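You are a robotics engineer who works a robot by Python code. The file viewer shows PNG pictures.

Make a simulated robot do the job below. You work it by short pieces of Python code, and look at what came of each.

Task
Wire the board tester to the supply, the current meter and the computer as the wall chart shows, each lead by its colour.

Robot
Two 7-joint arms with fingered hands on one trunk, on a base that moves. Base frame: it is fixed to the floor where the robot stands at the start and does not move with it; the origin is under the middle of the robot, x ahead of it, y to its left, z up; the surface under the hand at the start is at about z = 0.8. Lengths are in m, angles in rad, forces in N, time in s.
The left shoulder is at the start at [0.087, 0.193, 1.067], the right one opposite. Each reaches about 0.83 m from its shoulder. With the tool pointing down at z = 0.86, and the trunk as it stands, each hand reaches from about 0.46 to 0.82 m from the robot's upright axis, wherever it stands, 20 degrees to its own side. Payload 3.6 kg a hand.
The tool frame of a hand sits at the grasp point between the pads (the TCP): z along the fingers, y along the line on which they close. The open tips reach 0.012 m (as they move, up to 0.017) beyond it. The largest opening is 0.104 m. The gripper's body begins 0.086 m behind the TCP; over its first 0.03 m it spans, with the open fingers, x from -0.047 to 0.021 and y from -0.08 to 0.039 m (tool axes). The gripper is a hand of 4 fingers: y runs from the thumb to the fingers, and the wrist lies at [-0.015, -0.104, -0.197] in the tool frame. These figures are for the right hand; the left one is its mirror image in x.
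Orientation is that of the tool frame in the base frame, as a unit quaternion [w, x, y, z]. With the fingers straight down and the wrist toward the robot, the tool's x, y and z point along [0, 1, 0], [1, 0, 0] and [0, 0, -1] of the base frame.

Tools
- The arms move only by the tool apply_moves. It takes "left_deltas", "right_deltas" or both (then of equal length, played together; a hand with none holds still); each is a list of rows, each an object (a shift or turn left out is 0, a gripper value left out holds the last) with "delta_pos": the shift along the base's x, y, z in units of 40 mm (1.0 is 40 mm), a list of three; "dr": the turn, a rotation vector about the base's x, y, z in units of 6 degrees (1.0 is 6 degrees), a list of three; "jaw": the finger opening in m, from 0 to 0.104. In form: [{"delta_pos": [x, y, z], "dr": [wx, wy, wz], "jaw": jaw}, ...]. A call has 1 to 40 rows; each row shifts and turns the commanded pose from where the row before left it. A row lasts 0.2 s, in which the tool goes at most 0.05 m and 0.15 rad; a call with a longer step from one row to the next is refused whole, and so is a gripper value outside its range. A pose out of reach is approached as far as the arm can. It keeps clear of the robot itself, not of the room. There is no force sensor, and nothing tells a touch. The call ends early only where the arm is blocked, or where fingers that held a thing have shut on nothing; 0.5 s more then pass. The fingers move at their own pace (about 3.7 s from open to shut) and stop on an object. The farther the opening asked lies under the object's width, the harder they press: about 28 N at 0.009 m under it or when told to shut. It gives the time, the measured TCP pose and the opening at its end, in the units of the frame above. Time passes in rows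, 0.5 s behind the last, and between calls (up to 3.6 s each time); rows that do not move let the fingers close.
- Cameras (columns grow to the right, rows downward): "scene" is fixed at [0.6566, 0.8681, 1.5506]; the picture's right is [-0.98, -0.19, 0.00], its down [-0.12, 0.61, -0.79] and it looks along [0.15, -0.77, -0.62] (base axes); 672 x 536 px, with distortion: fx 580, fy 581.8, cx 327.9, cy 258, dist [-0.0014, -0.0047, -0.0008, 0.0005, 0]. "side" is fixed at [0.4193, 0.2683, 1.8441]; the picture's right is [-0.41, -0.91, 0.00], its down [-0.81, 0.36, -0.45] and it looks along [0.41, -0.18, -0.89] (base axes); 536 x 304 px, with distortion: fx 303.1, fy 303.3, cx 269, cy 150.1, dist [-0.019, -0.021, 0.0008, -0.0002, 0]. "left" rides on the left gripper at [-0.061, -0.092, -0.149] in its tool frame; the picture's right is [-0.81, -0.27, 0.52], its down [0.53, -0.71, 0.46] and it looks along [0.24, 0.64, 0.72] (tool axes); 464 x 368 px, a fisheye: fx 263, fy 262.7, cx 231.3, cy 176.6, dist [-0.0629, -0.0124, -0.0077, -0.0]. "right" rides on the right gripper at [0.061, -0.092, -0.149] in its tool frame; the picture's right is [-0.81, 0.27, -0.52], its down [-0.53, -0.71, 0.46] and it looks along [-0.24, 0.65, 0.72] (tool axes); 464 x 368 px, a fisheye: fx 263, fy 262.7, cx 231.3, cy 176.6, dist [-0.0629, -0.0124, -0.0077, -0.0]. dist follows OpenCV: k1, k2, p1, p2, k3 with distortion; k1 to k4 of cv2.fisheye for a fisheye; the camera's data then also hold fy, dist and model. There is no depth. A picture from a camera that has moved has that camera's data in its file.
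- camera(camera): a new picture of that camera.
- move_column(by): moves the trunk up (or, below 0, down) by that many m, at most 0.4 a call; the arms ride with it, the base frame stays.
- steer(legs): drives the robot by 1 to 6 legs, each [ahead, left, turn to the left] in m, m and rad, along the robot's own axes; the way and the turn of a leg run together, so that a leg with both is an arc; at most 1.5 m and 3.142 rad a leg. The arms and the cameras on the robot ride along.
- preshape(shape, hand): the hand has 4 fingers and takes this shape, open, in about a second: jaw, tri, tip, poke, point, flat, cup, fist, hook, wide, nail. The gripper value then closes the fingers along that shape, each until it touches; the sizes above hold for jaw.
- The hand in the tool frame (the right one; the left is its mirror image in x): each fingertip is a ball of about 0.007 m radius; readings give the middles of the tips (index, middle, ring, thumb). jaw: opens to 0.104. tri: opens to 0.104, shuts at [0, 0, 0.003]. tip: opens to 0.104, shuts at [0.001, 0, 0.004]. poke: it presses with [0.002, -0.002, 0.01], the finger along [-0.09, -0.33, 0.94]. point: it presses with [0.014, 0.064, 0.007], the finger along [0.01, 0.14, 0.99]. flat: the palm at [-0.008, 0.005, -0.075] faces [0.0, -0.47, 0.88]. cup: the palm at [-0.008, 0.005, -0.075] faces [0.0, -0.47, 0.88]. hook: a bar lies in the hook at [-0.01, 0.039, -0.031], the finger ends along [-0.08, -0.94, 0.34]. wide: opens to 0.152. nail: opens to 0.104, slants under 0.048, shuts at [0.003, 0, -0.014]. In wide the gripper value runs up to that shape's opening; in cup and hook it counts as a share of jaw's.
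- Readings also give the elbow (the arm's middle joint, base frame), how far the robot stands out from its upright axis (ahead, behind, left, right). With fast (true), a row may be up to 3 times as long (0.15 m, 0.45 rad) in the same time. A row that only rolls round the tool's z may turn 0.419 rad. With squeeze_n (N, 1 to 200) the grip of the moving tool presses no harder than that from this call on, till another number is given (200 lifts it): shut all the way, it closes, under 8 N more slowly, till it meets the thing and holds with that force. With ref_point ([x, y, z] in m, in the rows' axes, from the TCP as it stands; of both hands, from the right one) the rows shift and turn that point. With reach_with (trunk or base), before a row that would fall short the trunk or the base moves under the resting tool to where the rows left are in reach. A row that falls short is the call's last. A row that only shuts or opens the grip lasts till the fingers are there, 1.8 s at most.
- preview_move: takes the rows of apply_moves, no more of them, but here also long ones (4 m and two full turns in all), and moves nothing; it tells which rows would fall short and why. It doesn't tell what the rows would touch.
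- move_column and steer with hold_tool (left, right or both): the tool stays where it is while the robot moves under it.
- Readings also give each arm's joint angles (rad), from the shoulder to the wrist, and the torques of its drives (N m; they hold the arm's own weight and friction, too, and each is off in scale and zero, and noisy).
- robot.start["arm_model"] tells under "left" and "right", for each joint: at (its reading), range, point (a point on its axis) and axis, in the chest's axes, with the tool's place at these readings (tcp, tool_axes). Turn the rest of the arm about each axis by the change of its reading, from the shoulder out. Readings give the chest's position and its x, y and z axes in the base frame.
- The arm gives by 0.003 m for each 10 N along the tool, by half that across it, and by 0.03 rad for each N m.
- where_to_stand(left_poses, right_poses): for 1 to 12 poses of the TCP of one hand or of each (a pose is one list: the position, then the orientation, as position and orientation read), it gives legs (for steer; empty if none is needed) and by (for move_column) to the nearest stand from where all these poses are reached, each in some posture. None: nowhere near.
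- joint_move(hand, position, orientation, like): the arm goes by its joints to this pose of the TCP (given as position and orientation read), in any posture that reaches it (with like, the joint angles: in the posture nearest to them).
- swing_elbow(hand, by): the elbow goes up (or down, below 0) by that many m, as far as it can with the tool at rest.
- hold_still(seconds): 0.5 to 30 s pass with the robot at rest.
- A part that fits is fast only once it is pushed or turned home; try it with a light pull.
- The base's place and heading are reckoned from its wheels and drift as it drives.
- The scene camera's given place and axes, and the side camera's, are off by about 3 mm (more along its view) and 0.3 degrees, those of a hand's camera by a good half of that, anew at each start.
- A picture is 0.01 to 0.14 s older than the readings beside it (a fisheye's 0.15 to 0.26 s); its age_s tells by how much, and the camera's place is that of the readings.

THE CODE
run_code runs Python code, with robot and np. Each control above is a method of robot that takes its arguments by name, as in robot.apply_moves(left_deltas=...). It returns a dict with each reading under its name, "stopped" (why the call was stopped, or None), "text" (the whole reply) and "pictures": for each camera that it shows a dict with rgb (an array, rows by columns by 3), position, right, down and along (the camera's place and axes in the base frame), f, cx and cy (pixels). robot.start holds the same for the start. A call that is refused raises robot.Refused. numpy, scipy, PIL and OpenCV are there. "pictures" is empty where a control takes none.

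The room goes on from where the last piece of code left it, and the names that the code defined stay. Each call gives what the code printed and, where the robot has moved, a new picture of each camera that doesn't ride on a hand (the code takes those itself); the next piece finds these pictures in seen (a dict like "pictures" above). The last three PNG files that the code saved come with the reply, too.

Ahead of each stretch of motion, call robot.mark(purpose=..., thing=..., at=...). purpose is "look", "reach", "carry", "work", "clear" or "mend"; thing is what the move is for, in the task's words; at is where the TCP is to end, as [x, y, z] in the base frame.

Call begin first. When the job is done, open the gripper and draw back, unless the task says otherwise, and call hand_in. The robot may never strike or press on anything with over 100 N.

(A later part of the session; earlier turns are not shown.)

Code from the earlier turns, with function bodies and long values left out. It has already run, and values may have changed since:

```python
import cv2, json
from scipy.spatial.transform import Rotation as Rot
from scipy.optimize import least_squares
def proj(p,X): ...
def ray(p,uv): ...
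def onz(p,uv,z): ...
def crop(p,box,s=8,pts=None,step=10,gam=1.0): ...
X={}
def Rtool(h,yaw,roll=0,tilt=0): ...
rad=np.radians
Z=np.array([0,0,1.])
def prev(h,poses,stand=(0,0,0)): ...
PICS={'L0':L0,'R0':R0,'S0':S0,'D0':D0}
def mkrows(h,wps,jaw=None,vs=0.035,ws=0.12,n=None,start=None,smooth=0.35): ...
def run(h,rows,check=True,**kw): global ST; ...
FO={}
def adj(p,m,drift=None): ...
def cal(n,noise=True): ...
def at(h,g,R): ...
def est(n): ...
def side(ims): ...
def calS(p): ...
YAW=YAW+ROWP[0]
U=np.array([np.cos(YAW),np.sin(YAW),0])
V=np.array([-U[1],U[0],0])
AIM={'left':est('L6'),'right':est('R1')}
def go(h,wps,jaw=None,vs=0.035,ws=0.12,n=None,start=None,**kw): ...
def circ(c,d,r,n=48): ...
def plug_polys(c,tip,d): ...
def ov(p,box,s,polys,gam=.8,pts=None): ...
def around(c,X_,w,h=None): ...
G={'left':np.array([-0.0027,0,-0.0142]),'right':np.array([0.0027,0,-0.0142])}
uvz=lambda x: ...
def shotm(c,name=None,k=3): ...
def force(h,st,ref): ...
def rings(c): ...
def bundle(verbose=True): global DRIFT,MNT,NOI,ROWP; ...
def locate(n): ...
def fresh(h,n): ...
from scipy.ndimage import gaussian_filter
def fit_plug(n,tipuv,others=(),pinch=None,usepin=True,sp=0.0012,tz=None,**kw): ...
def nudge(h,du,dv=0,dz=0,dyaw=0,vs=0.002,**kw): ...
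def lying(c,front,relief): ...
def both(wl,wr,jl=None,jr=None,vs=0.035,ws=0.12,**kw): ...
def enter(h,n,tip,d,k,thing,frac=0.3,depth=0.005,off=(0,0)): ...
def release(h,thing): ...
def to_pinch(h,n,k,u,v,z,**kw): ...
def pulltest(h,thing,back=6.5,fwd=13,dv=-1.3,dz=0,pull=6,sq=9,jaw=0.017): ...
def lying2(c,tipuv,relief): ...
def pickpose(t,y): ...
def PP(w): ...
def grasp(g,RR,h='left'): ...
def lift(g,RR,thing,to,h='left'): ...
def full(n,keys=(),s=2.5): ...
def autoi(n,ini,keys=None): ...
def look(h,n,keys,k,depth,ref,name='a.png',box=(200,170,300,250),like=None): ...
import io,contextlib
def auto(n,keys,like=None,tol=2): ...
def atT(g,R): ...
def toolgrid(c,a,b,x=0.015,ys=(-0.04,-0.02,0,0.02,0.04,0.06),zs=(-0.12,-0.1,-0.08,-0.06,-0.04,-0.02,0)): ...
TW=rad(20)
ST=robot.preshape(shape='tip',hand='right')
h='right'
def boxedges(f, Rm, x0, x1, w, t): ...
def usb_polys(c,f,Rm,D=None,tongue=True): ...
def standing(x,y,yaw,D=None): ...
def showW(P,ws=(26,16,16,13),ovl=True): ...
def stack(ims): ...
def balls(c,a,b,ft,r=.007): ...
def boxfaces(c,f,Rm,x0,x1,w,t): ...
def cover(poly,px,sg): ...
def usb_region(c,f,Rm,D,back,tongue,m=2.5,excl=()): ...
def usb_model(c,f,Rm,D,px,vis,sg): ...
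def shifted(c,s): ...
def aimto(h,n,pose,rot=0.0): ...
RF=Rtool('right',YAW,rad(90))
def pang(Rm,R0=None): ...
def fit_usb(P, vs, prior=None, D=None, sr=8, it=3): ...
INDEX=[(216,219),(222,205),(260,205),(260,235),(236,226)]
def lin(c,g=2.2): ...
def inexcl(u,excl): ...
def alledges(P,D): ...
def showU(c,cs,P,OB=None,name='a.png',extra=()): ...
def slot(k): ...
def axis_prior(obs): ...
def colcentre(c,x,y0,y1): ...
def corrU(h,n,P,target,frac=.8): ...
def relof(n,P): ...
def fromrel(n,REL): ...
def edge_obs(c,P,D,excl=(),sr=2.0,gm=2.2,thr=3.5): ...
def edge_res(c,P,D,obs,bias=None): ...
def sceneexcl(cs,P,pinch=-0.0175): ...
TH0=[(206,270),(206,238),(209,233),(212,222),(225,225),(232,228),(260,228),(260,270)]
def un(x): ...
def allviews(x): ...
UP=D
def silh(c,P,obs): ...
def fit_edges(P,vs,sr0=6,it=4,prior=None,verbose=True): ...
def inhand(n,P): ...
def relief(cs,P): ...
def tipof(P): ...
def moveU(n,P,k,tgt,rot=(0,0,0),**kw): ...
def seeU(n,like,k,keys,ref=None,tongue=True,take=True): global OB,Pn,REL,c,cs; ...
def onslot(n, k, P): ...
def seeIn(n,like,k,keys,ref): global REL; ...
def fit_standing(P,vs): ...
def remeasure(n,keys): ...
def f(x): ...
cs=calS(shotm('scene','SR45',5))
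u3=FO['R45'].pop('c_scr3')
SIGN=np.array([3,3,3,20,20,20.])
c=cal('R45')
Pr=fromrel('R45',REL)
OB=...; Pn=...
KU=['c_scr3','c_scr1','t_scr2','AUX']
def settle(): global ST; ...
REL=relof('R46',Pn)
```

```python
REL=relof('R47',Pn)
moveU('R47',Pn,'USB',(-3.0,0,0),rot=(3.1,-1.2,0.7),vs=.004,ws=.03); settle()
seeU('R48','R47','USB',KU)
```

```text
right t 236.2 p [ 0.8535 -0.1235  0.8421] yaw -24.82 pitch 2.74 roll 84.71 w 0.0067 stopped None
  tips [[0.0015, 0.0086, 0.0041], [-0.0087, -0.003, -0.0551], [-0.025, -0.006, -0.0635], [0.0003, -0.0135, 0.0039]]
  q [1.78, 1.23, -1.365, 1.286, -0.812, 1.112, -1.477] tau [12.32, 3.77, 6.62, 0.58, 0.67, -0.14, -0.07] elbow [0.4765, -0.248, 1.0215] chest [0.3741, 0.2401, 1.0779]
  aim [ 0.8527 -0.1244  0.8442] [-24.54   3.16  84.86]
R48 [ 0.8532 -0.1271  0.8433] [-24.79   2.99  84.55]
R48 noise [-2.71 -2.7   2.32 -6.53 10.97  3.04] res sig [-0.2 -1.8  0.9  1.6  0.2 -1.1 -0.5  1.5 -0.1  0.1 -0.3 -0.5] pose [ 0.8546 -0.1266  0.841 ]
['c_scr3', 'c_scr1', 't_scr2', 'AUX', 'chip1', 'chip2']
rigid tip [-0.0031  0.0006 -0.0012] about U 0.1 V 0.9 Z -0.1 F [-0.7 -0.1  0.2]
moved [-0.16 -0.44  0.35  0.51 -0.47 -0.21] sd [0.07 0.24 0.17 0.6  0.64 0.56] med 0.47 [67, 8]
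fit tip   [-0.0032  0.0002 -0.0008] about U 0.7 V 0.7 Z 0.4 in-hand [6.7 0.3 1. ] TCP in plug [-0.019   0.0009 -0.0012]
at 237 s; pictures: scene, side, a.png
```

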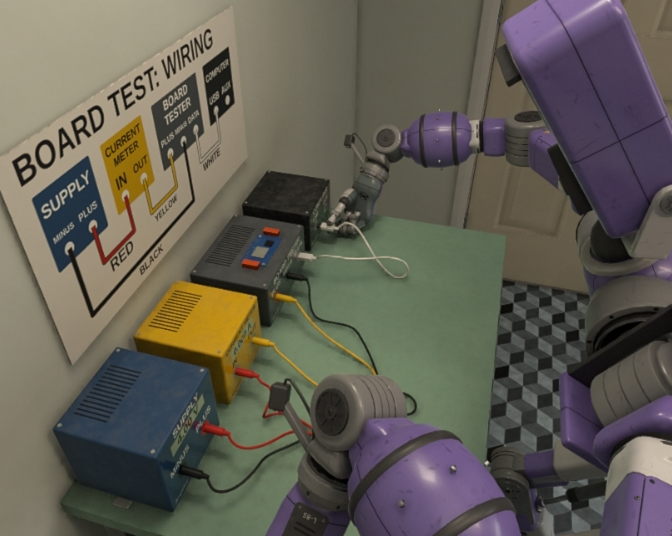

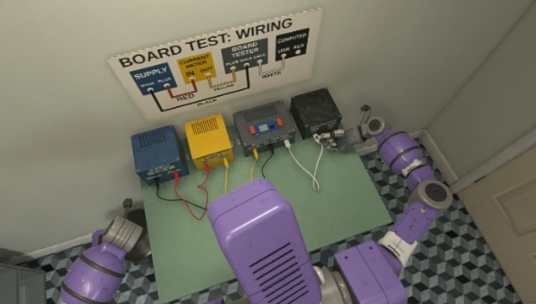

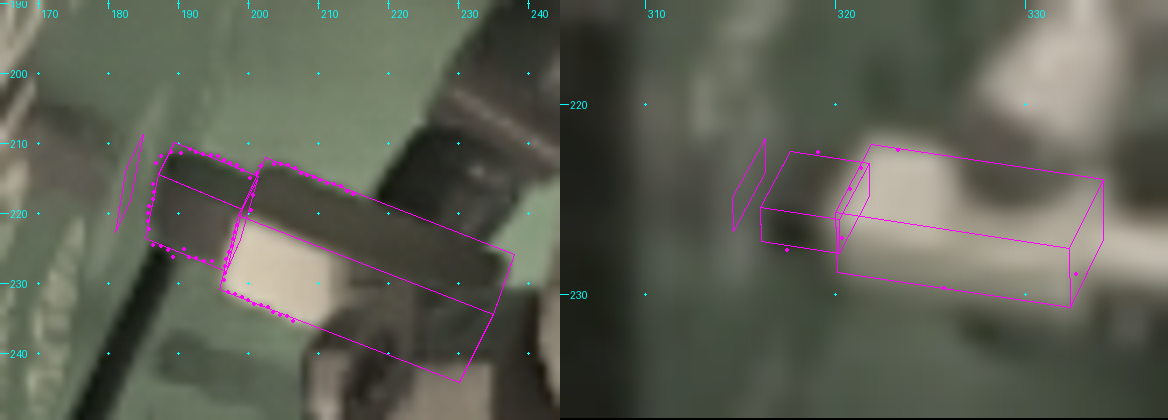

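```python
REL=relof('R48',Pn)
robot.mark(purpose='work',thing='white plug into the computer USB',at=(AIM[h][0]+0.012*U).tolist())
nudge(h,2.0,-0.3,1.0,vs=.002); settle()
seeU('R49','R48','USB',KU); REL=relof('R49',Pn)
e=uvz(tipof(Pn)-X['USB'])*1e3
if abs(e[1])<0.9 and abs(e[2])<0.7:
    p,R=AIM[h]; o=(-e[1]*V-e[2]*Z)*1e-3
    go(h,[(p+0.0006*U+o,R),(p+(3.2-e[0])*1e-3*U+o,R)],vs=.0015)
    seeIn('R50','R49','USB',KU,'R49')
```

```text
right t 237.4 p [ 0.8551 -0.1246  0.842 ] yaw -24.89 pitch 2.83 roll 84.73 w 0.0067 stopped None
  tips [[0.0015, 0.0086, 0.0041], [-0.0087, -0.003, -0.0551], [-0.025, -0.006, -0.0635], [0.0003, -0.0135, 0.0039]]
  q [1.782, 1.225, -1.363, 1.283, -0.813, 1.114, -1.477] tau [12.34, 3.82, 6.5, 0.49, 0.66, -0.1, -0.12] elbow [0.4741, -0.2465, 1.0227] chest [0.3742, 0.2401, 1.0779]
  aim [ 0.8547 -0.1249  0.8452] [-24.54   3.16  84.86]
R49 [ 0.8552 -0.1267  0.8432] [-24.74   2.95  84.64]
R49 noise [-0.49 -1.8  -0.17  4.55  3.02 -4.41] res sig [-0.  -0.1  0.4  0.4 -0.5 -0.5  0.5  0.8 -0.3 -0.7] pose [ 0.8557 -0.1286  0.8415]
['c_scr3', 'c_scr1', 't_scr2', 'chip1', 'chip2']
rigid tip [-0.0019 -0.0017  0.0001] about U 0.3 V -0.1 Z 0.3 F [ 0.4  0.3 -0.4]
moved [-0.17 -1.8   1.26 -0.94  3.07 -2.42] sd [0.08 0.25 0.18 0.65 1.   0.87] med 0.76 [65, 12]
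fit tip   [-0.0019 -0.004   0.0017] about U -0.6 V -2.5 Z -2.7 in-hand [ 5.7  3.5 -1.2] TCP in plug [-0.019   0.0013 -0.0004]
at 238 s; pictures: scene, side, a.png
```

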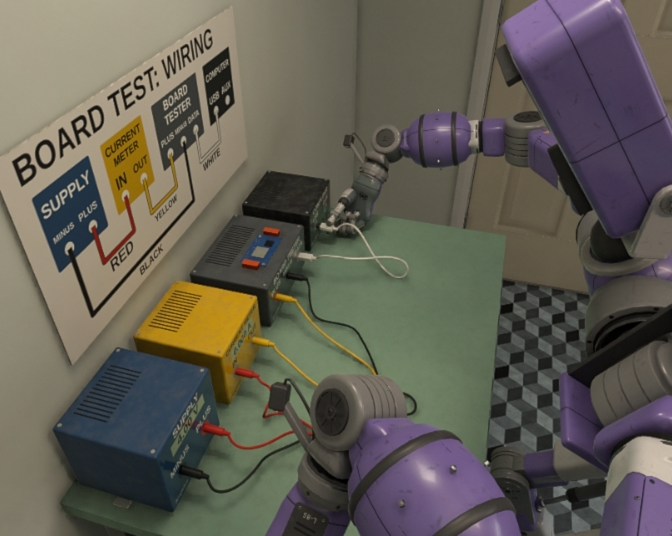

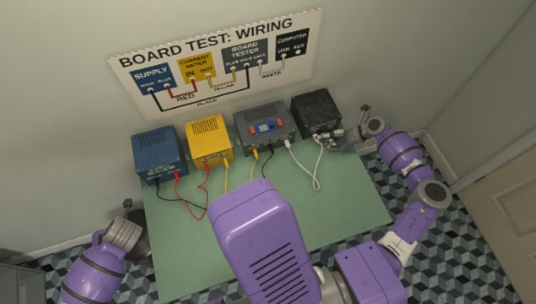

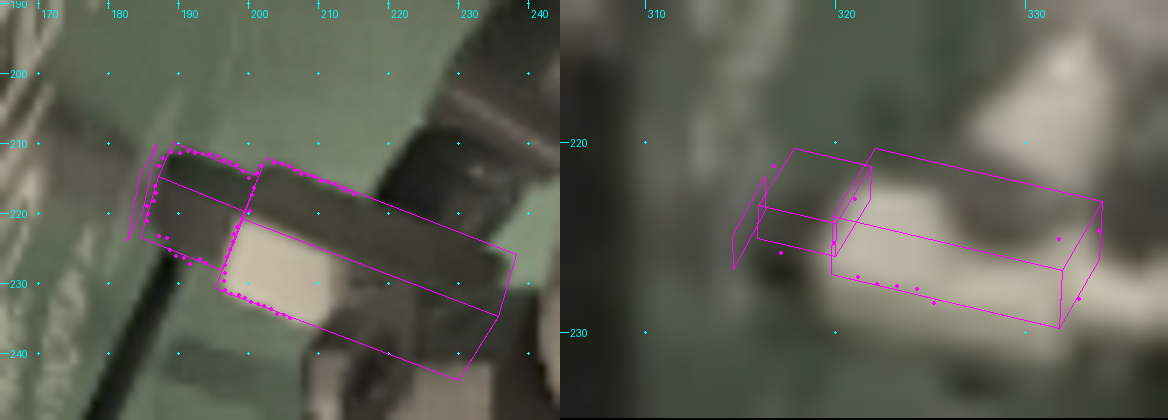

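```python
def onface(c,uv,k='USB'):
    v=ray(c,np.array(uv,float)); return c['position']+v*((X[k]-c['position'])@U)/(v@U)
def gray(n):
    g=np.asarray(PICS[n]['rgb'],float).mean(2); g=np.log(g+10); g=g-gaussian_filter(g,6); return np.clip(128+g*110,0,255).astype(np.uint8)
c=cal('R48'); g0=gray('R48')
def region(P): return proj(c,np.array([p0+(p1-p0)*t for p0,p1 in zip(P,P[1:]+P[:1]) for t in np.linspace(0,1,8)]))
o=X['USB']; q=lambda u,v,z: o+u*U+v*V+(z-o[2])*Z
REG=[('top',[q(.004,.03,.893),q(.14,.03,.893),q(.14,-.106,.893),q(.004,-.106,.893)],lambda uv:onz(c,uv,.8933)),
     ('face',[q(0,.0,.855),q(0,.0,.887),q(0,-.10,.887),q(0,-.10,.855)],lambda uv:onface(c,uv)),
     ('tester',[q(.005,.09,.895),q(.12,.09,.895),q(.12,.26,.895),q(.005,.26,.895)],lambda uv:onz(c,uv,.896)),
     ('tab',[q(.05,-.112,.801),q(.10,-.112,.801),q(.10,-.135,.801),q(.05,-.135,.801)],lambda uv:onz(c,uv,.801)),
     ('floor',[q(-.03,-.175,.7995),q(-.16,-.175,.7995),q(-.16,-.21,.7995),q(-.03,-.19,.7995)],lambda uv:onz(c,uv,0.))]
TP_=[];TX=[]
for nm,P,fn in REG:
    m=np.zeros(g0.shape,np.uint8); cv2.fillPoly(m,[region(P).round().astype(np.int32)],255); yy,xx=np.mgrid[:368,:464]; m[np.hypot(xx-231,yy-177)>245]=0; m[:8]=0; m[:,:8]=0
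    pts=cv2.goodFeaturesToTrack(g0,14,0.08,7,mask=m)
    if pts is not None:
        for u in pts[:,0]: TP_.append(u); TX.append(fn(u.astype(float)))
    print(nm,0 if pts is None else len(pts))
TP_=np.array(TP_,np.float32); TX=np.array(TX)
def track(n):
    init=proj(cal(n),TX).astype(np.float32)
    p1,s,err=cv2.calcOpticalFlowPyrLK(g0,gray(n),TP_[:,None],init[:,None].copy(),winSize=(13,13),maxLevel=1,flags=cv2.OPTFLOW_USE_INITIAL_FLOW); ok=s[:,0]>0
    f=lambda x: np.r_[((proj(adj(PICS[n],MNT['right']+x*1e-3),TX[ok])-p1[ok,0])/.2).ravel(),x/SIGN]
    so=least_squares(f,NOI[n]*1e3,loss='soft_l1'); so=least_squares(f,so.x,loss='cauchy'); NOI[n]=so.x*1e-3
    print(n,'tracked',ok.sum(),'med px',np.median(abs(so.fun[:-6]))*.2,'moved since R48',uvz(est(n)[0]-est('R48')[0]))
Pr=(X['USB']+(-3.2*U+.2*V-.8*Z)*1e-3,Rot.from_rotvec(np.radians(.7*U+.7*V+.4*Z)).as_matrix()@RF); Pr=(Pr[0]-UP['tl']*Pr[1][:,0],Pr[1]); REL=relof('R48',Pr)
def seeU(n,like,k,keys,ref=None,tongue=True,take=True):
    global cs,Pn,REL,OB,c
    if take: fresh(h,n); shotm('scene','S'+n,5)
    with contextlib.redirect_stdout(io.StringIO()): auto(n,keys,like=like)
    track(n); cs=calS(PICS['S'+n]); c=cal(n)
    Pr=fromrel(n,REL) if tongue else onslot(n,k,None); print('rigid tip',uvz(tipof(fromrel(n,REL))-X[k]),'F',force(h,ST,PICS[ref or like]['st']))
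    ex=[TH0,INDEX,(188,227,4)]; exs=sceneexcl(cs,Pr,-.018)
    if not tongue:
        u=proj(c,Pr[0]+0.007*Pr[1][:,0])[0]; ex.append((u[0]-2,u[1]-1,9.5)); u=proj(cs,tipof(Pr))[0]; exs.append((u[0],u[1],4))
    Pn,OB=fit_edges(Pr,[(c,ex),(cs,exs)],sr0=np.array([1,2,3]),prior=axis_prior([(cs,relief(cs,Pr),(0,0,0),.0004)]))
    a,b=est(n); print('fit tip  ',uvz(tipof(Pn)-X[k]),pang(Pn[1]),inhand(n,Pn),'pinch',uvz(a+b@G[h]-X[k]))
    showU(c,cs,Pn,OB,extra=[slot(k)])
    side([crop(PICS[m],(175,200,245,245),8,gam=.55) for m in(like,n)]).save('b.png')
seeU('R49','R48','USB',KU,take=False)
```

```text
top 11
face 14
tester 5
tab 4
floor 7
R49 tracked 41 med px 0.06635566138342597 moved since R48 [0.0013 0.0002 0.    ]
rigid tip [-0.0019  0.0004 -0.0007] F [ 0.4  0.3 -0.4]
moved [ 0.11  0.28 -0.19 -0.05  0.84 -0.48] sd [0.07 0.22 0.16 0.6  0.62 0.58] med 0.36 [61, 9]
fit tip   [-0.0018  0.0005 -0.0009] about U 0.6 V 0.2 Z -0.5 in-hand [6.6 1.2 0.6] TCP in plug [-0.019   0.0005 -0.0018] pinch [-0.03   -0.001  -0.0013]
at 238 s; pictures: a.png, b.png
```

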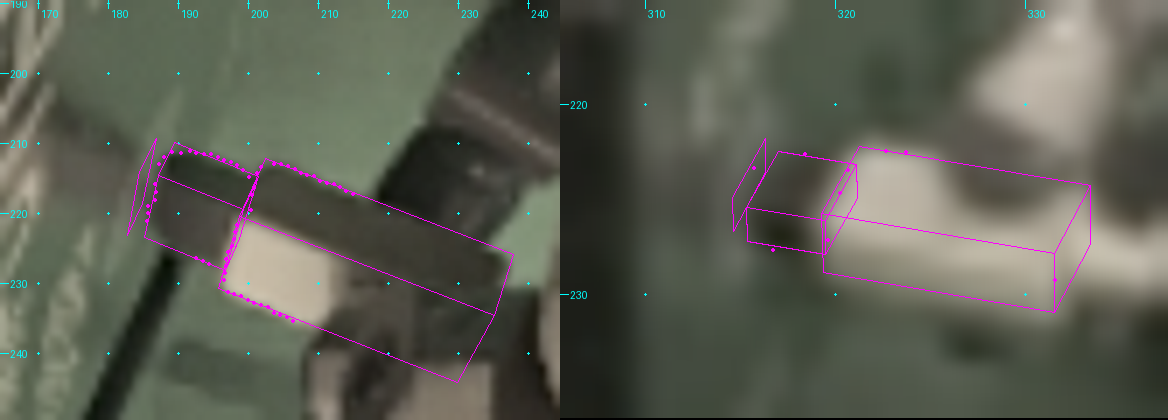

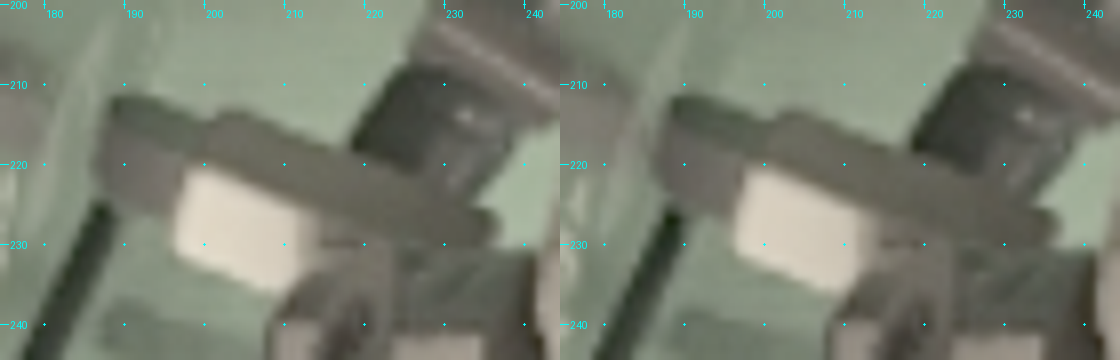

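```python
REL=relof('R49',Pn)
nudge(h,0.4,-0.5,1.0,vs=.002); settle()
seeU('R51','R49','USB',KU); REL=relof('R51',Pn)
e=uvz(tipof(Pn)-X['USB'])*1e3
if abs(e[1])<0.9 and abs(e[2])<0.55:
    p,R=AIM[h]; o=(-e[1]*V-e[2]*Z)*1e-3
    go(h,[(p+0.0006*U+o,R),(p+(3.2-e[0])*1e-3*U+o,R)],vs=.0015); settle()
    seeU('R53','R51','USB',KU,tongue=False)
```

```text
right t 238.4 p [ 0.8554 -0.1249  0.8444] yaw -24.89 pitch 2.86 roll 84.57 w 0.0028 stopped None
  tips [[0.0012, 0.008, 0.0051], [-0.0087, -0.003, -0.0551], [-0.025, -0.006, -0.0635], [0.001, -0.0115, 0.0034]]
  q [1.787, 1.222, -1.361, 1.276, -0.815, 1.121, -1.475] tau [12.79, 4.65, 7.03, 0.88, 0.66, -0.19, -0.03] elbow [0.4791, -0.2441, 1.0214] chest [0.3742, 0.2401, 1.0779]
  aim [ 0.8551 -0.1254  0.8462] [-24.54   3.16  84.86]
R51 [ 0.8563 -0.1278  0.8442] [-24.77   2.92  84.44]
R51 tracked 41 med px 0.12427479027790866 moved since R48 [ 0.0026 -0.0003  0.0019]
rigid tip [-0.0005  0.      0.001 ] F [-0.3 -0.6  0.9]
moved [-0.01  0.36 -0.75  0.36 -0.35  0.9 ] sd [0.07 0.2  0.14 0.61 0.61 0.54] med 0.36 [64, 13]
fit tip   [-0.0005  0.0004  0.0001] about U 1.0 V 1.1 Z -0.1 in-hand [7.  0.8 1.5] TCP in plug [-0.019  0.    -0.002] pinch [-0.0287 -0.0015  0.0006]
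right t 240.2 p [ 0.8577 -0.1266  0.8446] yaw -24.81 pitch 2.78 roll 84.55 w 0.0049 stopped None
  tips [[0.0017, 0.0078, 0.0039], [-0.0087, -0.003, -0.0551], [-0.025, -0.006, -0.0635], [0.001, -0.0115, 0.0034]]
  q [1.791, 1.213, -1.36, 1.262, -0.817, 1.127, -1.473] tau [13.12, 3.37, 7.17, 0.12, 0.82, -0.75, -0.02] elbow [0.4829, -0.2461, 1.0227] chest [0.3739, 0.24, 1.0779]
  aim [ 0.8587 -0.1262  0.8461] [-24.54   3.16  84.86]
R53 [ 0.8593 -0.1277  0.8448] [-24.73   2.82  84.47]
R53 tracked 41 med px 0.179626491433325 moved since R48 [ 0.0053 -0.0001  0.0024]
rigid tip [0.0021 0.0006 0.0006] F [ 2.8  0.4 -0. ]
moved [-1.1   0.58 -0.09  0.77 -3.09  1.8 ] sd [0.08 0.21 0.15 0.72 0.79 0.73] med 0.43 [46, 9]
fit tip   [ 0.001   0.001  -0.0004] about U 1.7 V 4.1 Z 1.7 in-hand [ 7.8 -1.2  4.3] TCP in plug [-0.0179  0.0004 -0.0015] pinch [-0.0261 -0.0013  0.0011]
at 241 s; pictures: scene, side, a.png, b.png
```

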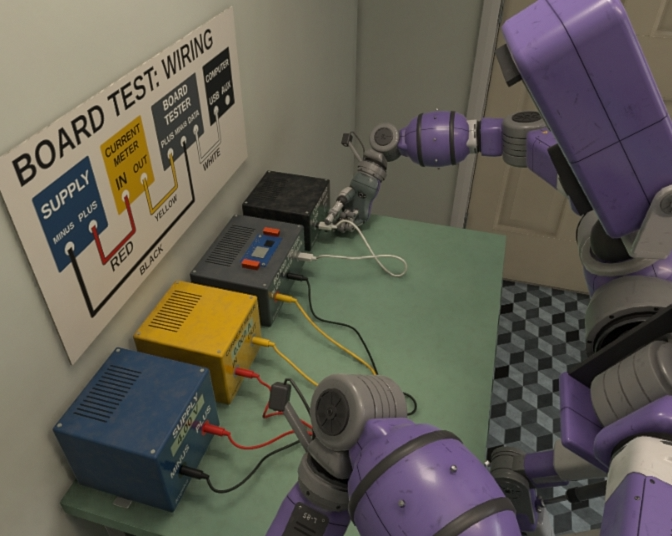

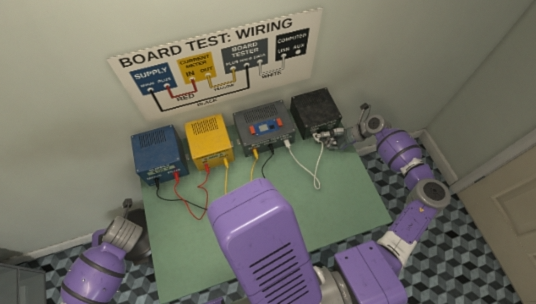

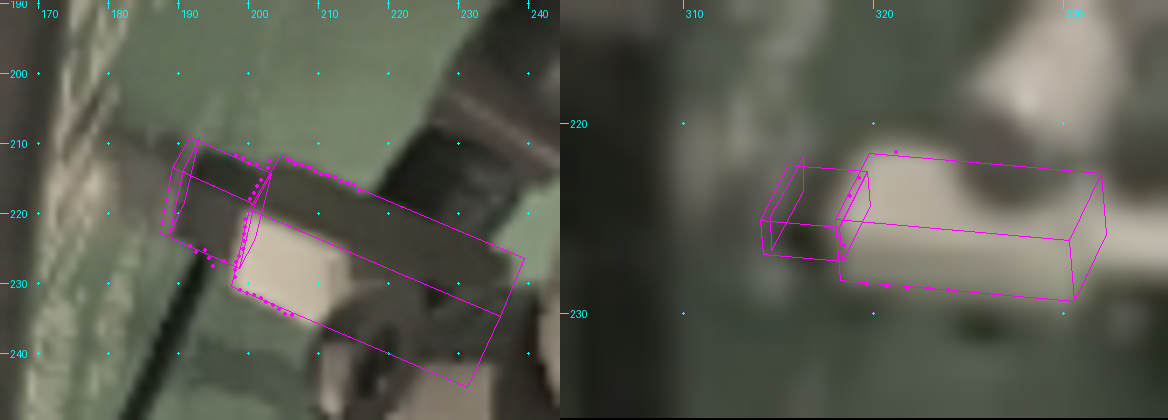

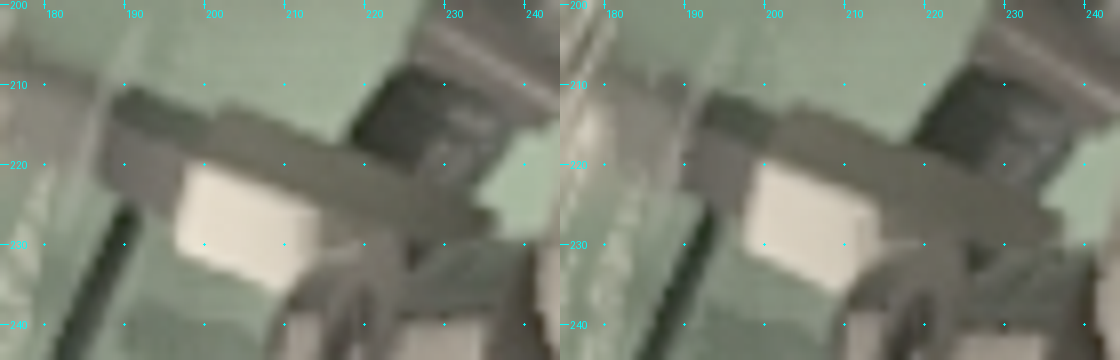

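```python
REL=relof('R53',Pn)
p,R=AIM[h]; o=(0.7*V-1.4*Z)*1e-3
go(h,[(p+0.001*U+o,R),(p+0.004*U+o,R)],vs=.0018,squeeze_n=13)
seeU('R54','R53','USB',KU,ref='R51',tongue=False)
```

```text
right t 242.0 p [ 0.8614 -0.1274  0.8444] yaw -24.72 pitch 3.14 roll 84.79 w 0.0059 stopped None
  tips [[0.0017, 0.0078, 0.0039], [-0.0095, -0.0015, -0.0586], [-0.0246, -0.0045, -0.0661], [-0.0002, -0.0109, 0.0019]]
  q [1.787, 1.201, -1.358, 1.241, -0.813, 1.133, -1.489] tau [13.03, 3.83, 7.44, 0.97, 0.9, -0.8, 0.03] elbow [0.4809, -0.2457, 1.0208] chest [0.3739, 0.24, 1.0779]
  aim [ 0.8628 -0.1259  0.8447] [-24.54   3.16  84.86]
R54 [ 0.8624 -0.128   0.8432] [-24.77   3.27  84.7 ]
R54 tracked 41 med px 0.1646443120586838 moved since R48 [ 0.0078 -0.001   0.0011]
rigid tip [ 0.0035  0.0003 -0.0015] F [3.  1.1 0. ]
moved [-1.47  0.59 -0.2  -0.86 -3.05 -1.65] sd [0.08 0.21 0.15 0.78 0.77 0.75] med 0.5 [38, 10]
fit tip   [0.002  0.0009 0.0001] about U 1.2 V -1.1 Z 4.5 in-hand [ 7.2 -3.5 -0.7] TCP in plug [-0.0165 -0.0002 -0.0011] pinch [-0.0235 -0.0022 -0.0002]
at 242 s; pictures: scene, side, a.png, b.png
```

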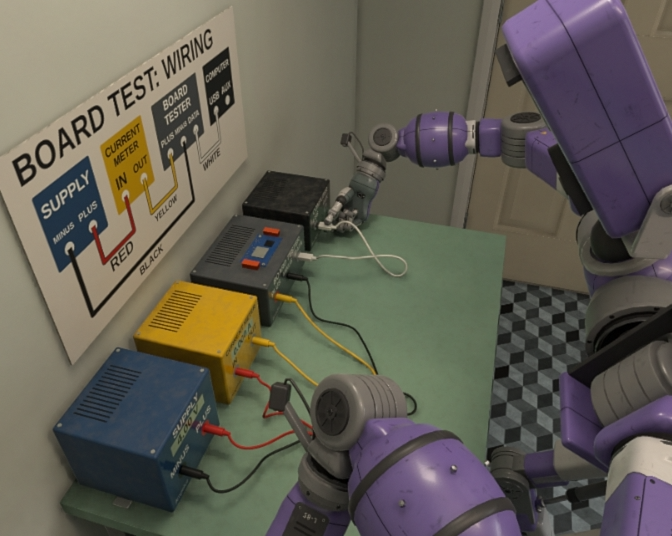

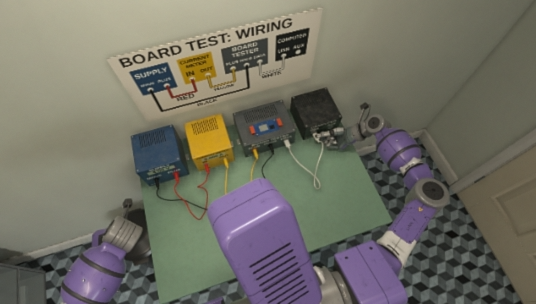

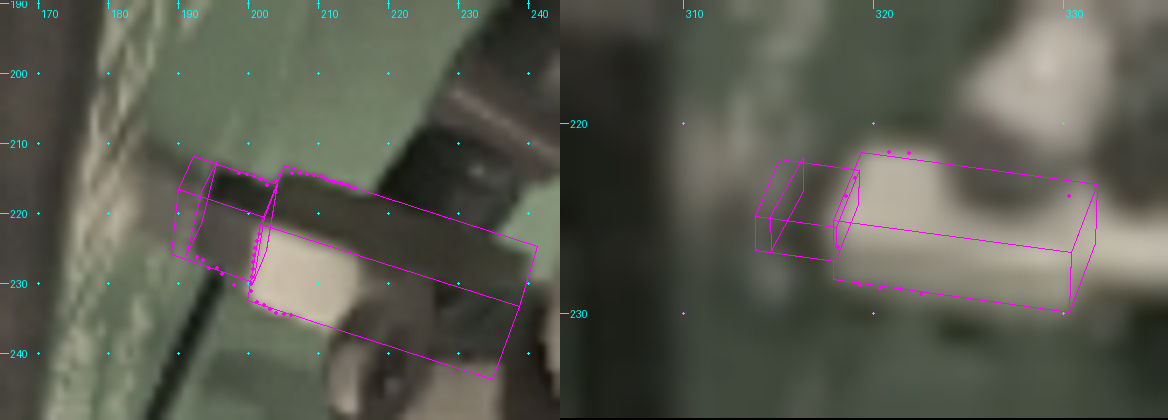

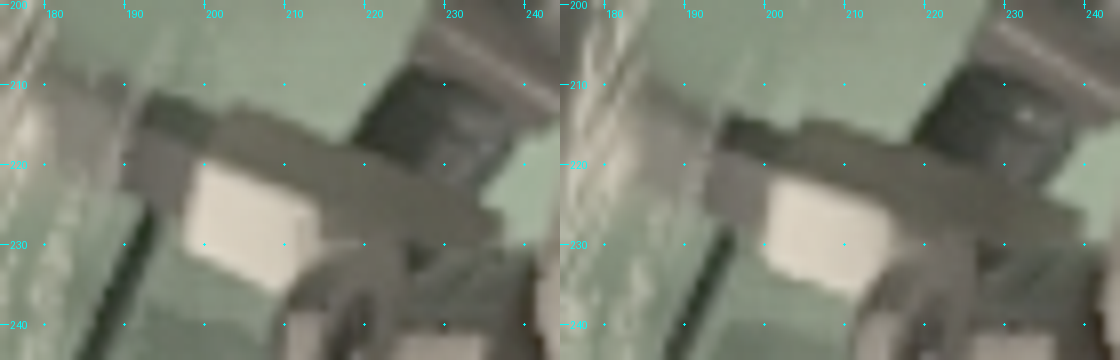

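```python
REL=relof('R54',Pn)
nudge(h,2.5,2.4,0.4,vs=.002)
seeU('R55','R54','USB',KU,ref='R51',tongue=False)
```

```text
right t 242.9 p [ 0.8623 -0.1258  0.8427] yaw -24.73 pitch 2.98 roll 84.76 w 0.0056 stopped None
  tips [[0.0017, 0.0078, 0.0039], [-0.0095, -0.0015, -0.0586], [-0.0246, -0.0045, -0.0661], [-0.0013, -0.0108, 0.0021]]
  q [1.789, 1.194, -1.358, 1.236, -0.817, 1.133, -1.485] tau [14.74, 1.79, 8.23, 0.34, 1.15, -1.56, 0.12] elbow [0.4853, -0.2461, 1.018] chest [0.3748, 0.24, 1.0789]
  aim [ 0.8655 -0.1237  0.8451] [-24.54   3.16  84.86]
R55 [ 0.8632 -0.1266  0.8429] [-24.67   3.06  84.62]
R55 tracked 41 med px 0.22840768386159027 moved since R48 [ 0.0085 -0.0002  0.0007]
rigid tip [ 0.0027  0.0017 -0.0003] F [ 7.9  2.5 -0.1]
moved [-0.54  0.63 -0.03  0.29 -1.02 -0.46] sd [0.08 0.2  0.15 0.75 0.75 0.79] med 0.6 [34, 12]
fit tip   [0.0022 0.0008 0.    ] about U 1.5 V -2.2 Z 1.6 in-hand [ 7.5 -0.6 -1.8] TCP in plug [-0.016  -0.0004 -0.0014] pinch [-0.0229 -0.0014 -0.0006]
at 243 s; pictures: scene, side, a.png, b.png
```

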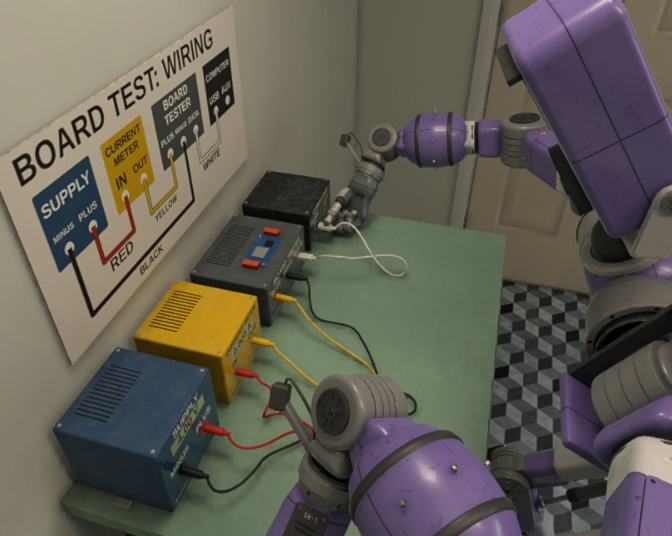

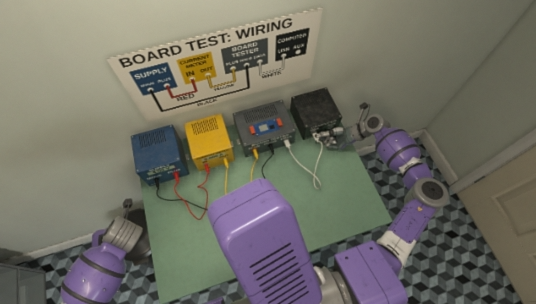

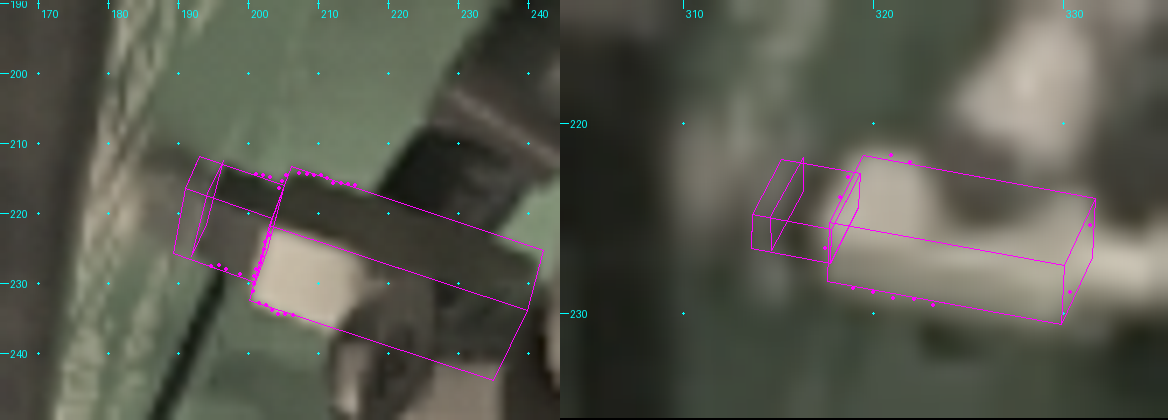

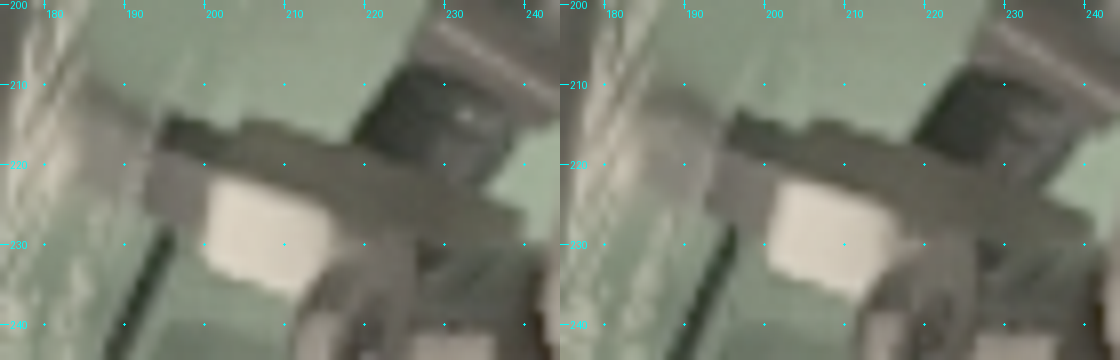

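```python
REL=relof('R55',Pn)
p,R=AIM[h]; o=(0.6*V+1.6*Z)*1e-3
go(h,[(p+0.001*U+o,R),(p+0.006*U+o*1.2,R)],vs=.0025,squeeze_n=22)
seeU('R56','R55','USB',KU,ref='R51',tongue=False)
```

```text
right t 244.1 p [ 0.8673 -0.1254  0.8459] yaw -24.47 pitch 2.78 roll 84.46 w 0.0041 stopped None
  tips [[0.0017, 0.0078, 0.0039], [-0.0095, -0.0015, -0.0586], [-0.0246, -0.0045, -0.0661], [0.0001, -0.0104, 0.0024]]
  q [1.799, 1.173, -1.354, 1.208, -0.826, 1.15, -1.478] tau [16.57, 1.3, 9.37, 0.34, 1.61, -2.11, 0.11] elbow [0.4902, -0.2426, 1.0188] chest [0.3749, 0.2399, 1.0789]
  aim [ 0.8715 -0.1235  0.847 ] [-24.54   3.16  84.86]
R56 [ 0.8683 -0.1273  0.846 ] [-24.57   2.81  84.45]
R56 tracked 41 med px 0.6129444504562116 moved since R48 [0.0135 0.0014 0.0021]
rigid tip [0.0073 0.0024 0.0013] F [10.2  3.   2. ]
moved [-0.16 -0.16 -0.14  2.03 -3.02  0.78] sd [0.08 0.19 0.15 0.91 0.78 0.84] med 0.58 [34, 11]
fit tip   [ 0.0072  0.0003 -0.0002] about U 3.3 V 1.6 Z -0.7 in-hand [9.4 1.6 2. ] TCP in plug [-0.0159 -0.0004 -0.0004] pinch [-0.0178  0.0002  0.0008]
at 244 s; pictures: scene, side, a.png, b.png
```

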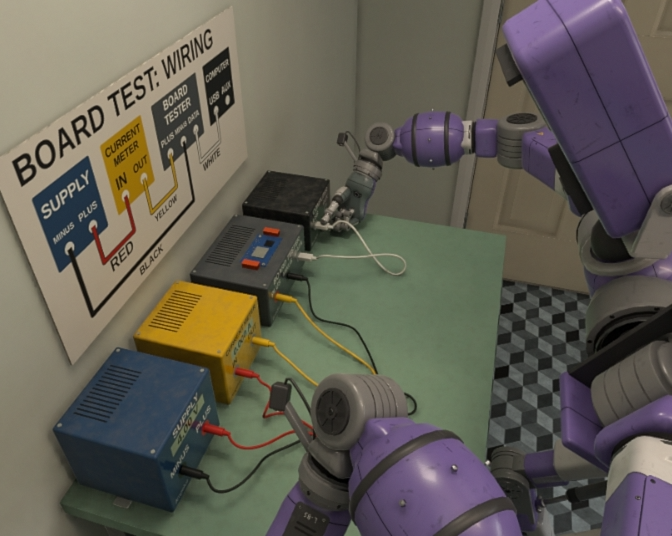

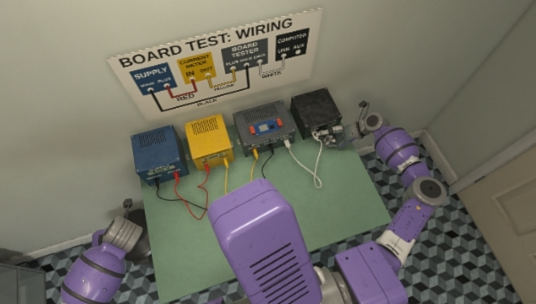

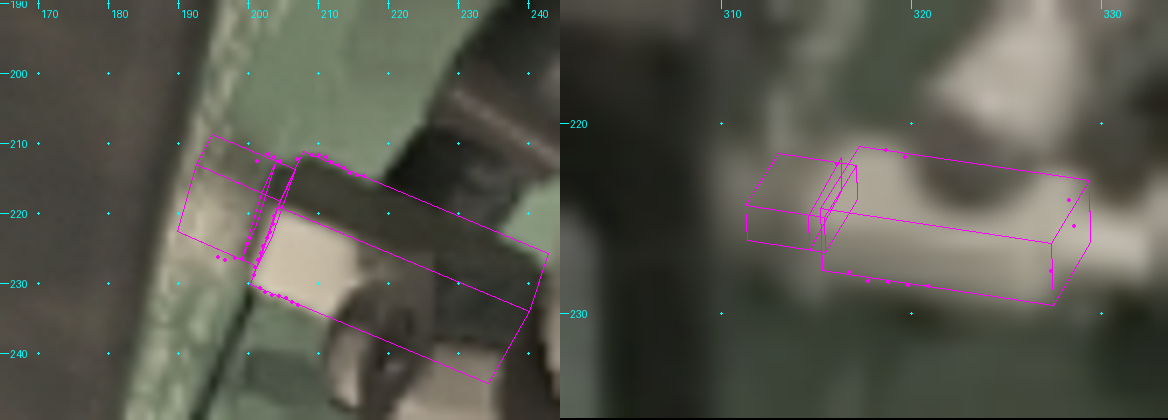

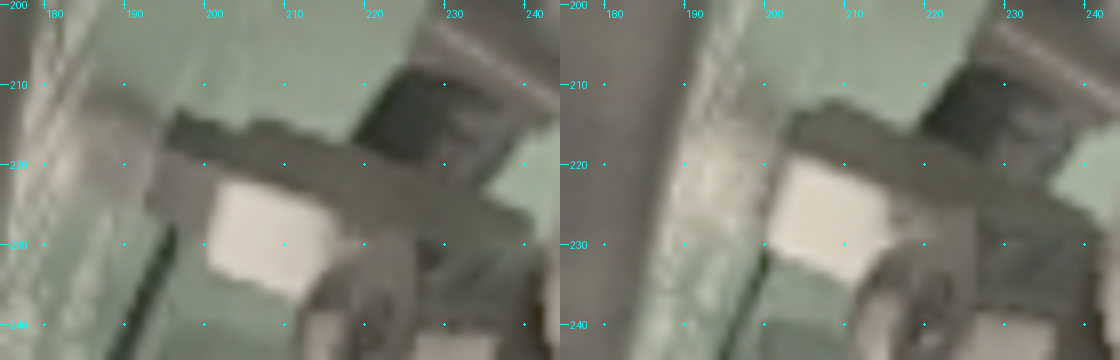

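```python
REL=relof('R56',Pn)
nudge(h,5.5,-0.3,-0.4,vs=.0025); settle()
seeU('R57','R56','USB',KU[:3],ref='R51',tongue=False)
```

```text
right t 245.4 p [ 0.8712 -0.1256  0.8447] yaw -24.40 pitch 2.70 roll 84.44 w 0.0038 stopped None
  tips [[0.0017, 0.0078, 0.0039], [-0.0095, -0.0015, -0.0586], [-0.0246, -0.0045, -0.0661], [-0.002, -0.0092, 0.0019]]
  q [1.799, 1.157, -1.353, 1.18, -0.826, 1.162, -1.489] tau [17.52, -0.26, 9.86, -0.22, 1.54, -3.42, 0.34] elbow [0.4963, -0.2409, 1.0159] chest [0.3727, 0.2402, 1.0778]
  aim [ 0.877  -0.1243  0.8466] [-24.54   3.16  84.86]
R57 [ 0.8721 -0.1279  0.8438] [-24.47   2.75  84.4 ]
R57 tracked 41 med px 0.42547059893851724 moved since R48 [0.0183 0.0006 0.0009]
rigid tip [ 0.012  -0.0005 -0.0015] F [16.1  4.6  0.5]
moved [ 1.66  0.86  0.01 -0.13 -1.16 -1.48] sd [0.07 0.23 0.19 0.79 0.71 0.8 ] med 0.38 [32, 10]
fit tip   [0.0136 0.0012 0.0003] about U 3.3 V -3.2 Z 1.7 in-hand [ 9.3 -0.4 -3.1] TCP in plug [-0.0175 -0.0009 -0.001 ] pinch [-0.0131 -0.0006 -0.0004]
at 246 s; pictures: scene, side, a.png, b.png
```

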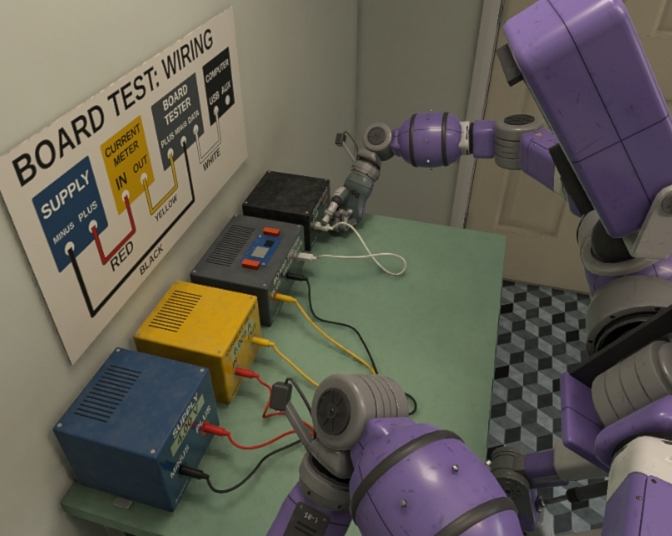

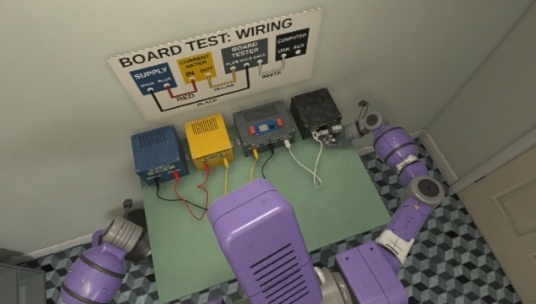

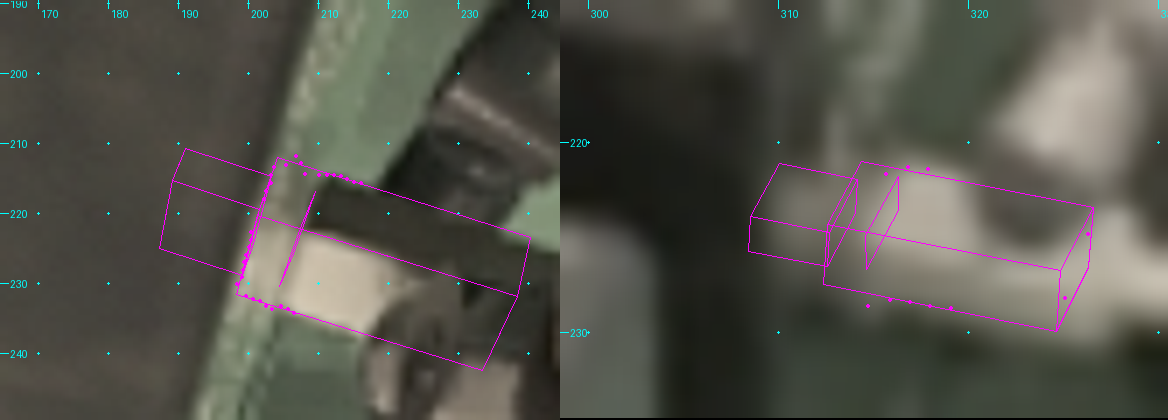

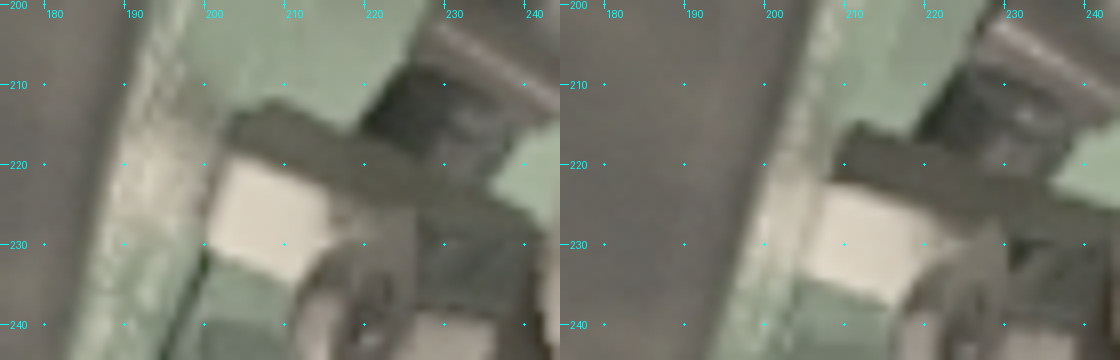

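```python
robot.mark(purpose='work',thing='light pull on white plug in the computer USB',at=(AIM[h][0]-0.014*U).tolist())
nudge(h,-14,-1.8,-0.9,vs=.004,squeeze_n=13); settle()
fresh(h,'R58'); print(force(h,ST,PICS['R51']['st']))
with contextlib.redirect_stdout(io.StringIO()): auto('R58',KU[:3],like='R56')
track('R58'); cs=calS(shotm('scene','SR58',5)); HOME={k:(X[k],RF) for k in('DATA','USB')}
stack([side([crop(PICS[m],(185,205,245,245),7,gam=.55) for m in('R56','R57','R58')]),side([ov(cal(m),(185,205,245,245),7,usb_polys(cal(m),*HOME['USB'],tongue=False),gam=.55) for m in('R57','R58')]+[ov(cs,around(cs,X['USB']-.01*U,14,10),14,usb_polys(cs,*HOME['USB'],tongue=False),gam=.7)])]).save('a.png')
a,b=est('R58'); print('pinch',uvz(a+b@G[h]-X['USB']))
```

```text
right t 247.3 p [ 0.8666 -0.1263  0.8457] yaw -24.97 pitch 3.24 roll 84.74 w 0.0038 stopped None
  tips [[0.0017, 0.0078, 0.0039], [-0.0095, -0.0015, -0.0586], [-0.0246, -0.0045, -0.0661], [0.0013, -0.0105, 0.0027]]
  q [1.785, 1.194, -1.346, 1.237, -0.822, 1.127, -1.478] tau [11.36, 4.67, 5.96, 1.68, 0.8, 1.07, -0.33] elbow [0.4882, -0.2472, 1.0185] chest [0.3756, 0.2388, 1.0775]
  aim [ 0.8629 -0.1248  0.8457] [-24.54   3.16  84.86]
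R58 [ 0.8656 -0.1266  0.845 ] [-24.98   3.27  84.76]
[-5.6  0.9  0.3]
R58 tracked 41 med px 0.33980284664698956 moved since R48 [0.0125 0.001  0.002 ]
pinch [-0.0189 -0.0002  0.0006]
at 248 s; pictures: scene, side, a.png
```

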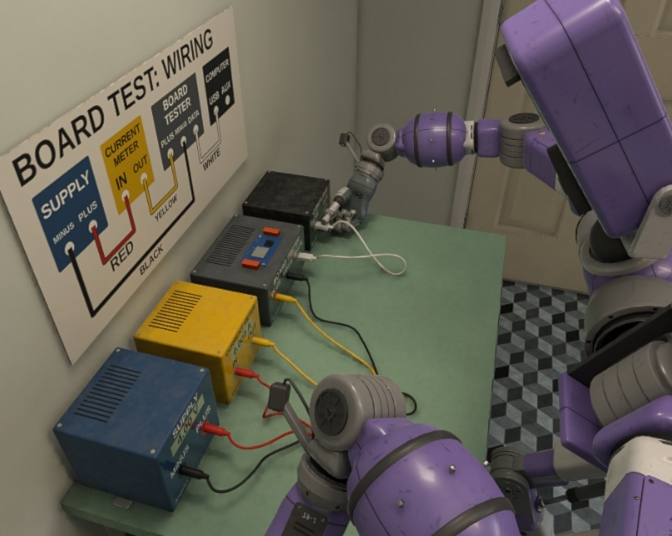

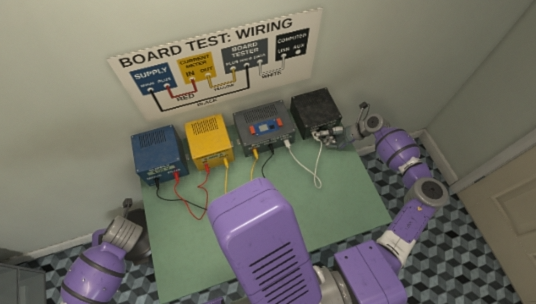

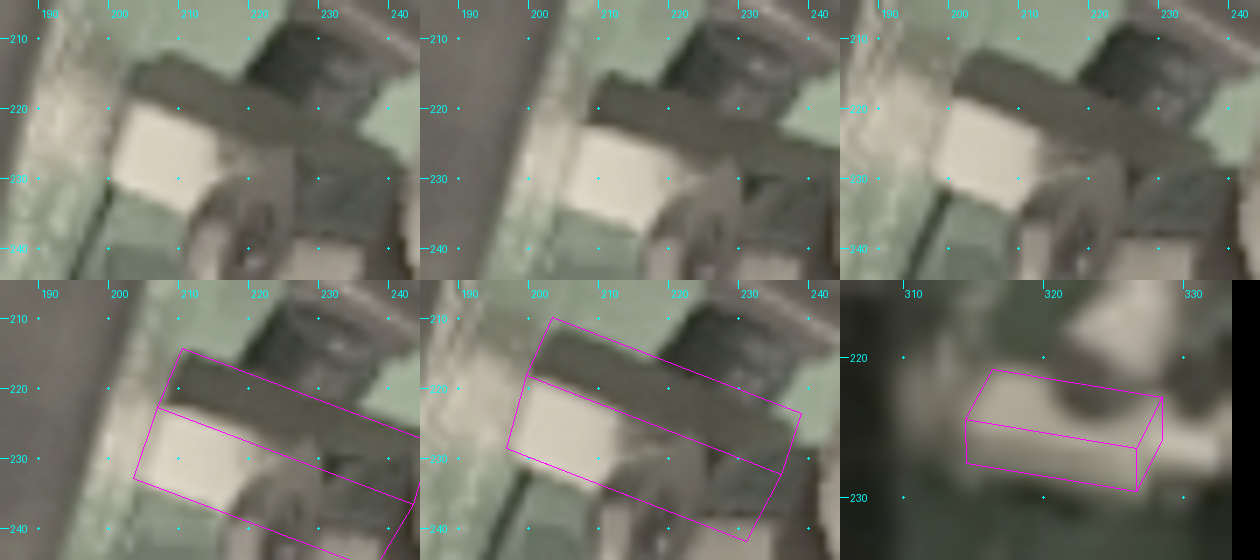

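```python
p,R=AIM[h]; p1=p+0.0035*U; g0_=p1+R@G[h]
wps=[at(h,g0_+(-6*U-20*V+3*Z)*1e-3,Rtool(h,YAW,rad(72),TW)),at(h,g0_+(-22*U-60*V+25*Z)*1e-3,Rtool(h,YAW+rad(4),rad(55),TW)),at(h,np.array([0.77,-0.21,0.97]),Rtool(h,rad(20),rad(30),rad(12)))]
print(prev(h,wps))
robot.mark(purpose='clear',thing='white plug in the computer USB',at=wps[-1][0].tolist())
run(h,mkrows(h,[(p1,R)],0.019,n=1,start=(p,R))+[{'jaw':0.019},{'jaw':0.019}],check=False); AIM[h]=(p1,R)
assert ST['right_grip_width']>0.0115
rows=mkrows(h,wps,None,.02,.1,None,AIM[h]); rows[5]['jaw']=0.07
run(h,rows); AIM[h]=wps[-1]; settle()
SF=shotm('scene','SF',6); cs=calS(SF); fresh(h,'R59')
ims=[ov(cs,around(cs,X[k]-0.014*U,18,12),9,plug_polys(cs,X[k]+.014*U,U)[:1] if k not in HOME else usb_polys(cs,*HOME[k],tongue=False),gam=.55) for k in ('SM','SP','IN','OUT','TP','TM','DATA','USB')]
stack([side(ims[:4]),side(ims[4:])]).save('a.png')
NOI['R59']=np.zeros(6); full('R59',[],2.5).save('b.png')
crop(cs,(0,0,460,536),2,gam=.85,step=1000).save('c.png')
```

```text
every row is in reach
right fingertips at the last pose, as now bent (base frame): [[0.77, -0.215, 0.965], [0.756, -0.242, 1.021], [0.74, -0.249, 1.026], [0.766, -0.201, 0.976]]
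right t 248.9 p [ 0.8671 -0.1267  0.8455] yaw -24.65 pitch 3.05 roll 84.77 w 0.0194 stopped None
  tips [[-0.0005, 0.0178, 0.0043], [-0.0095, -0.0037, -0.0531], [-0.0252, -0.0056, -0.0607], [0.0012, -0.018, 0.0024]]
  q [1.785, 1.185, -1.346, 1.223, -0.824, 1.14, -1.484] tau [11.86, 4.5, 6.28, 0.7, 0.65, -0.21, -0.06] elbow [0.487, -0.2399, 1.0171] chest [0.3738, 0.2404, 1.078]
right t 252.0 p [ 0.7704 -0.2126  0.9714] yaw 13.54 pitch 10.42 roll 30.57 w 0.0673 stopped None
  tips [[-0.0002, 0.042, 0.0036], [-0.008, -0.0036, -0.0478], [-0.025, -0.0072, -0.0561], [0.0002, -0.0427, 0.003]]
  q [2.33, 1.335, -1.375, 1.593, -1.628, 1.731, -1.637] tau [10.16, -2.86, 6.62, 0.12, -0.03, -0.21, -0.05] elbow [0.4516, -0.257, 1.0869] chest [0.3738, 0.2404, 1.0782]
R59 [ 0.771  -0.2149  0.9726] [13.64 10.45 30.62]
at 252 s; pictures: scene, side, a.png, b.png, c.png
```

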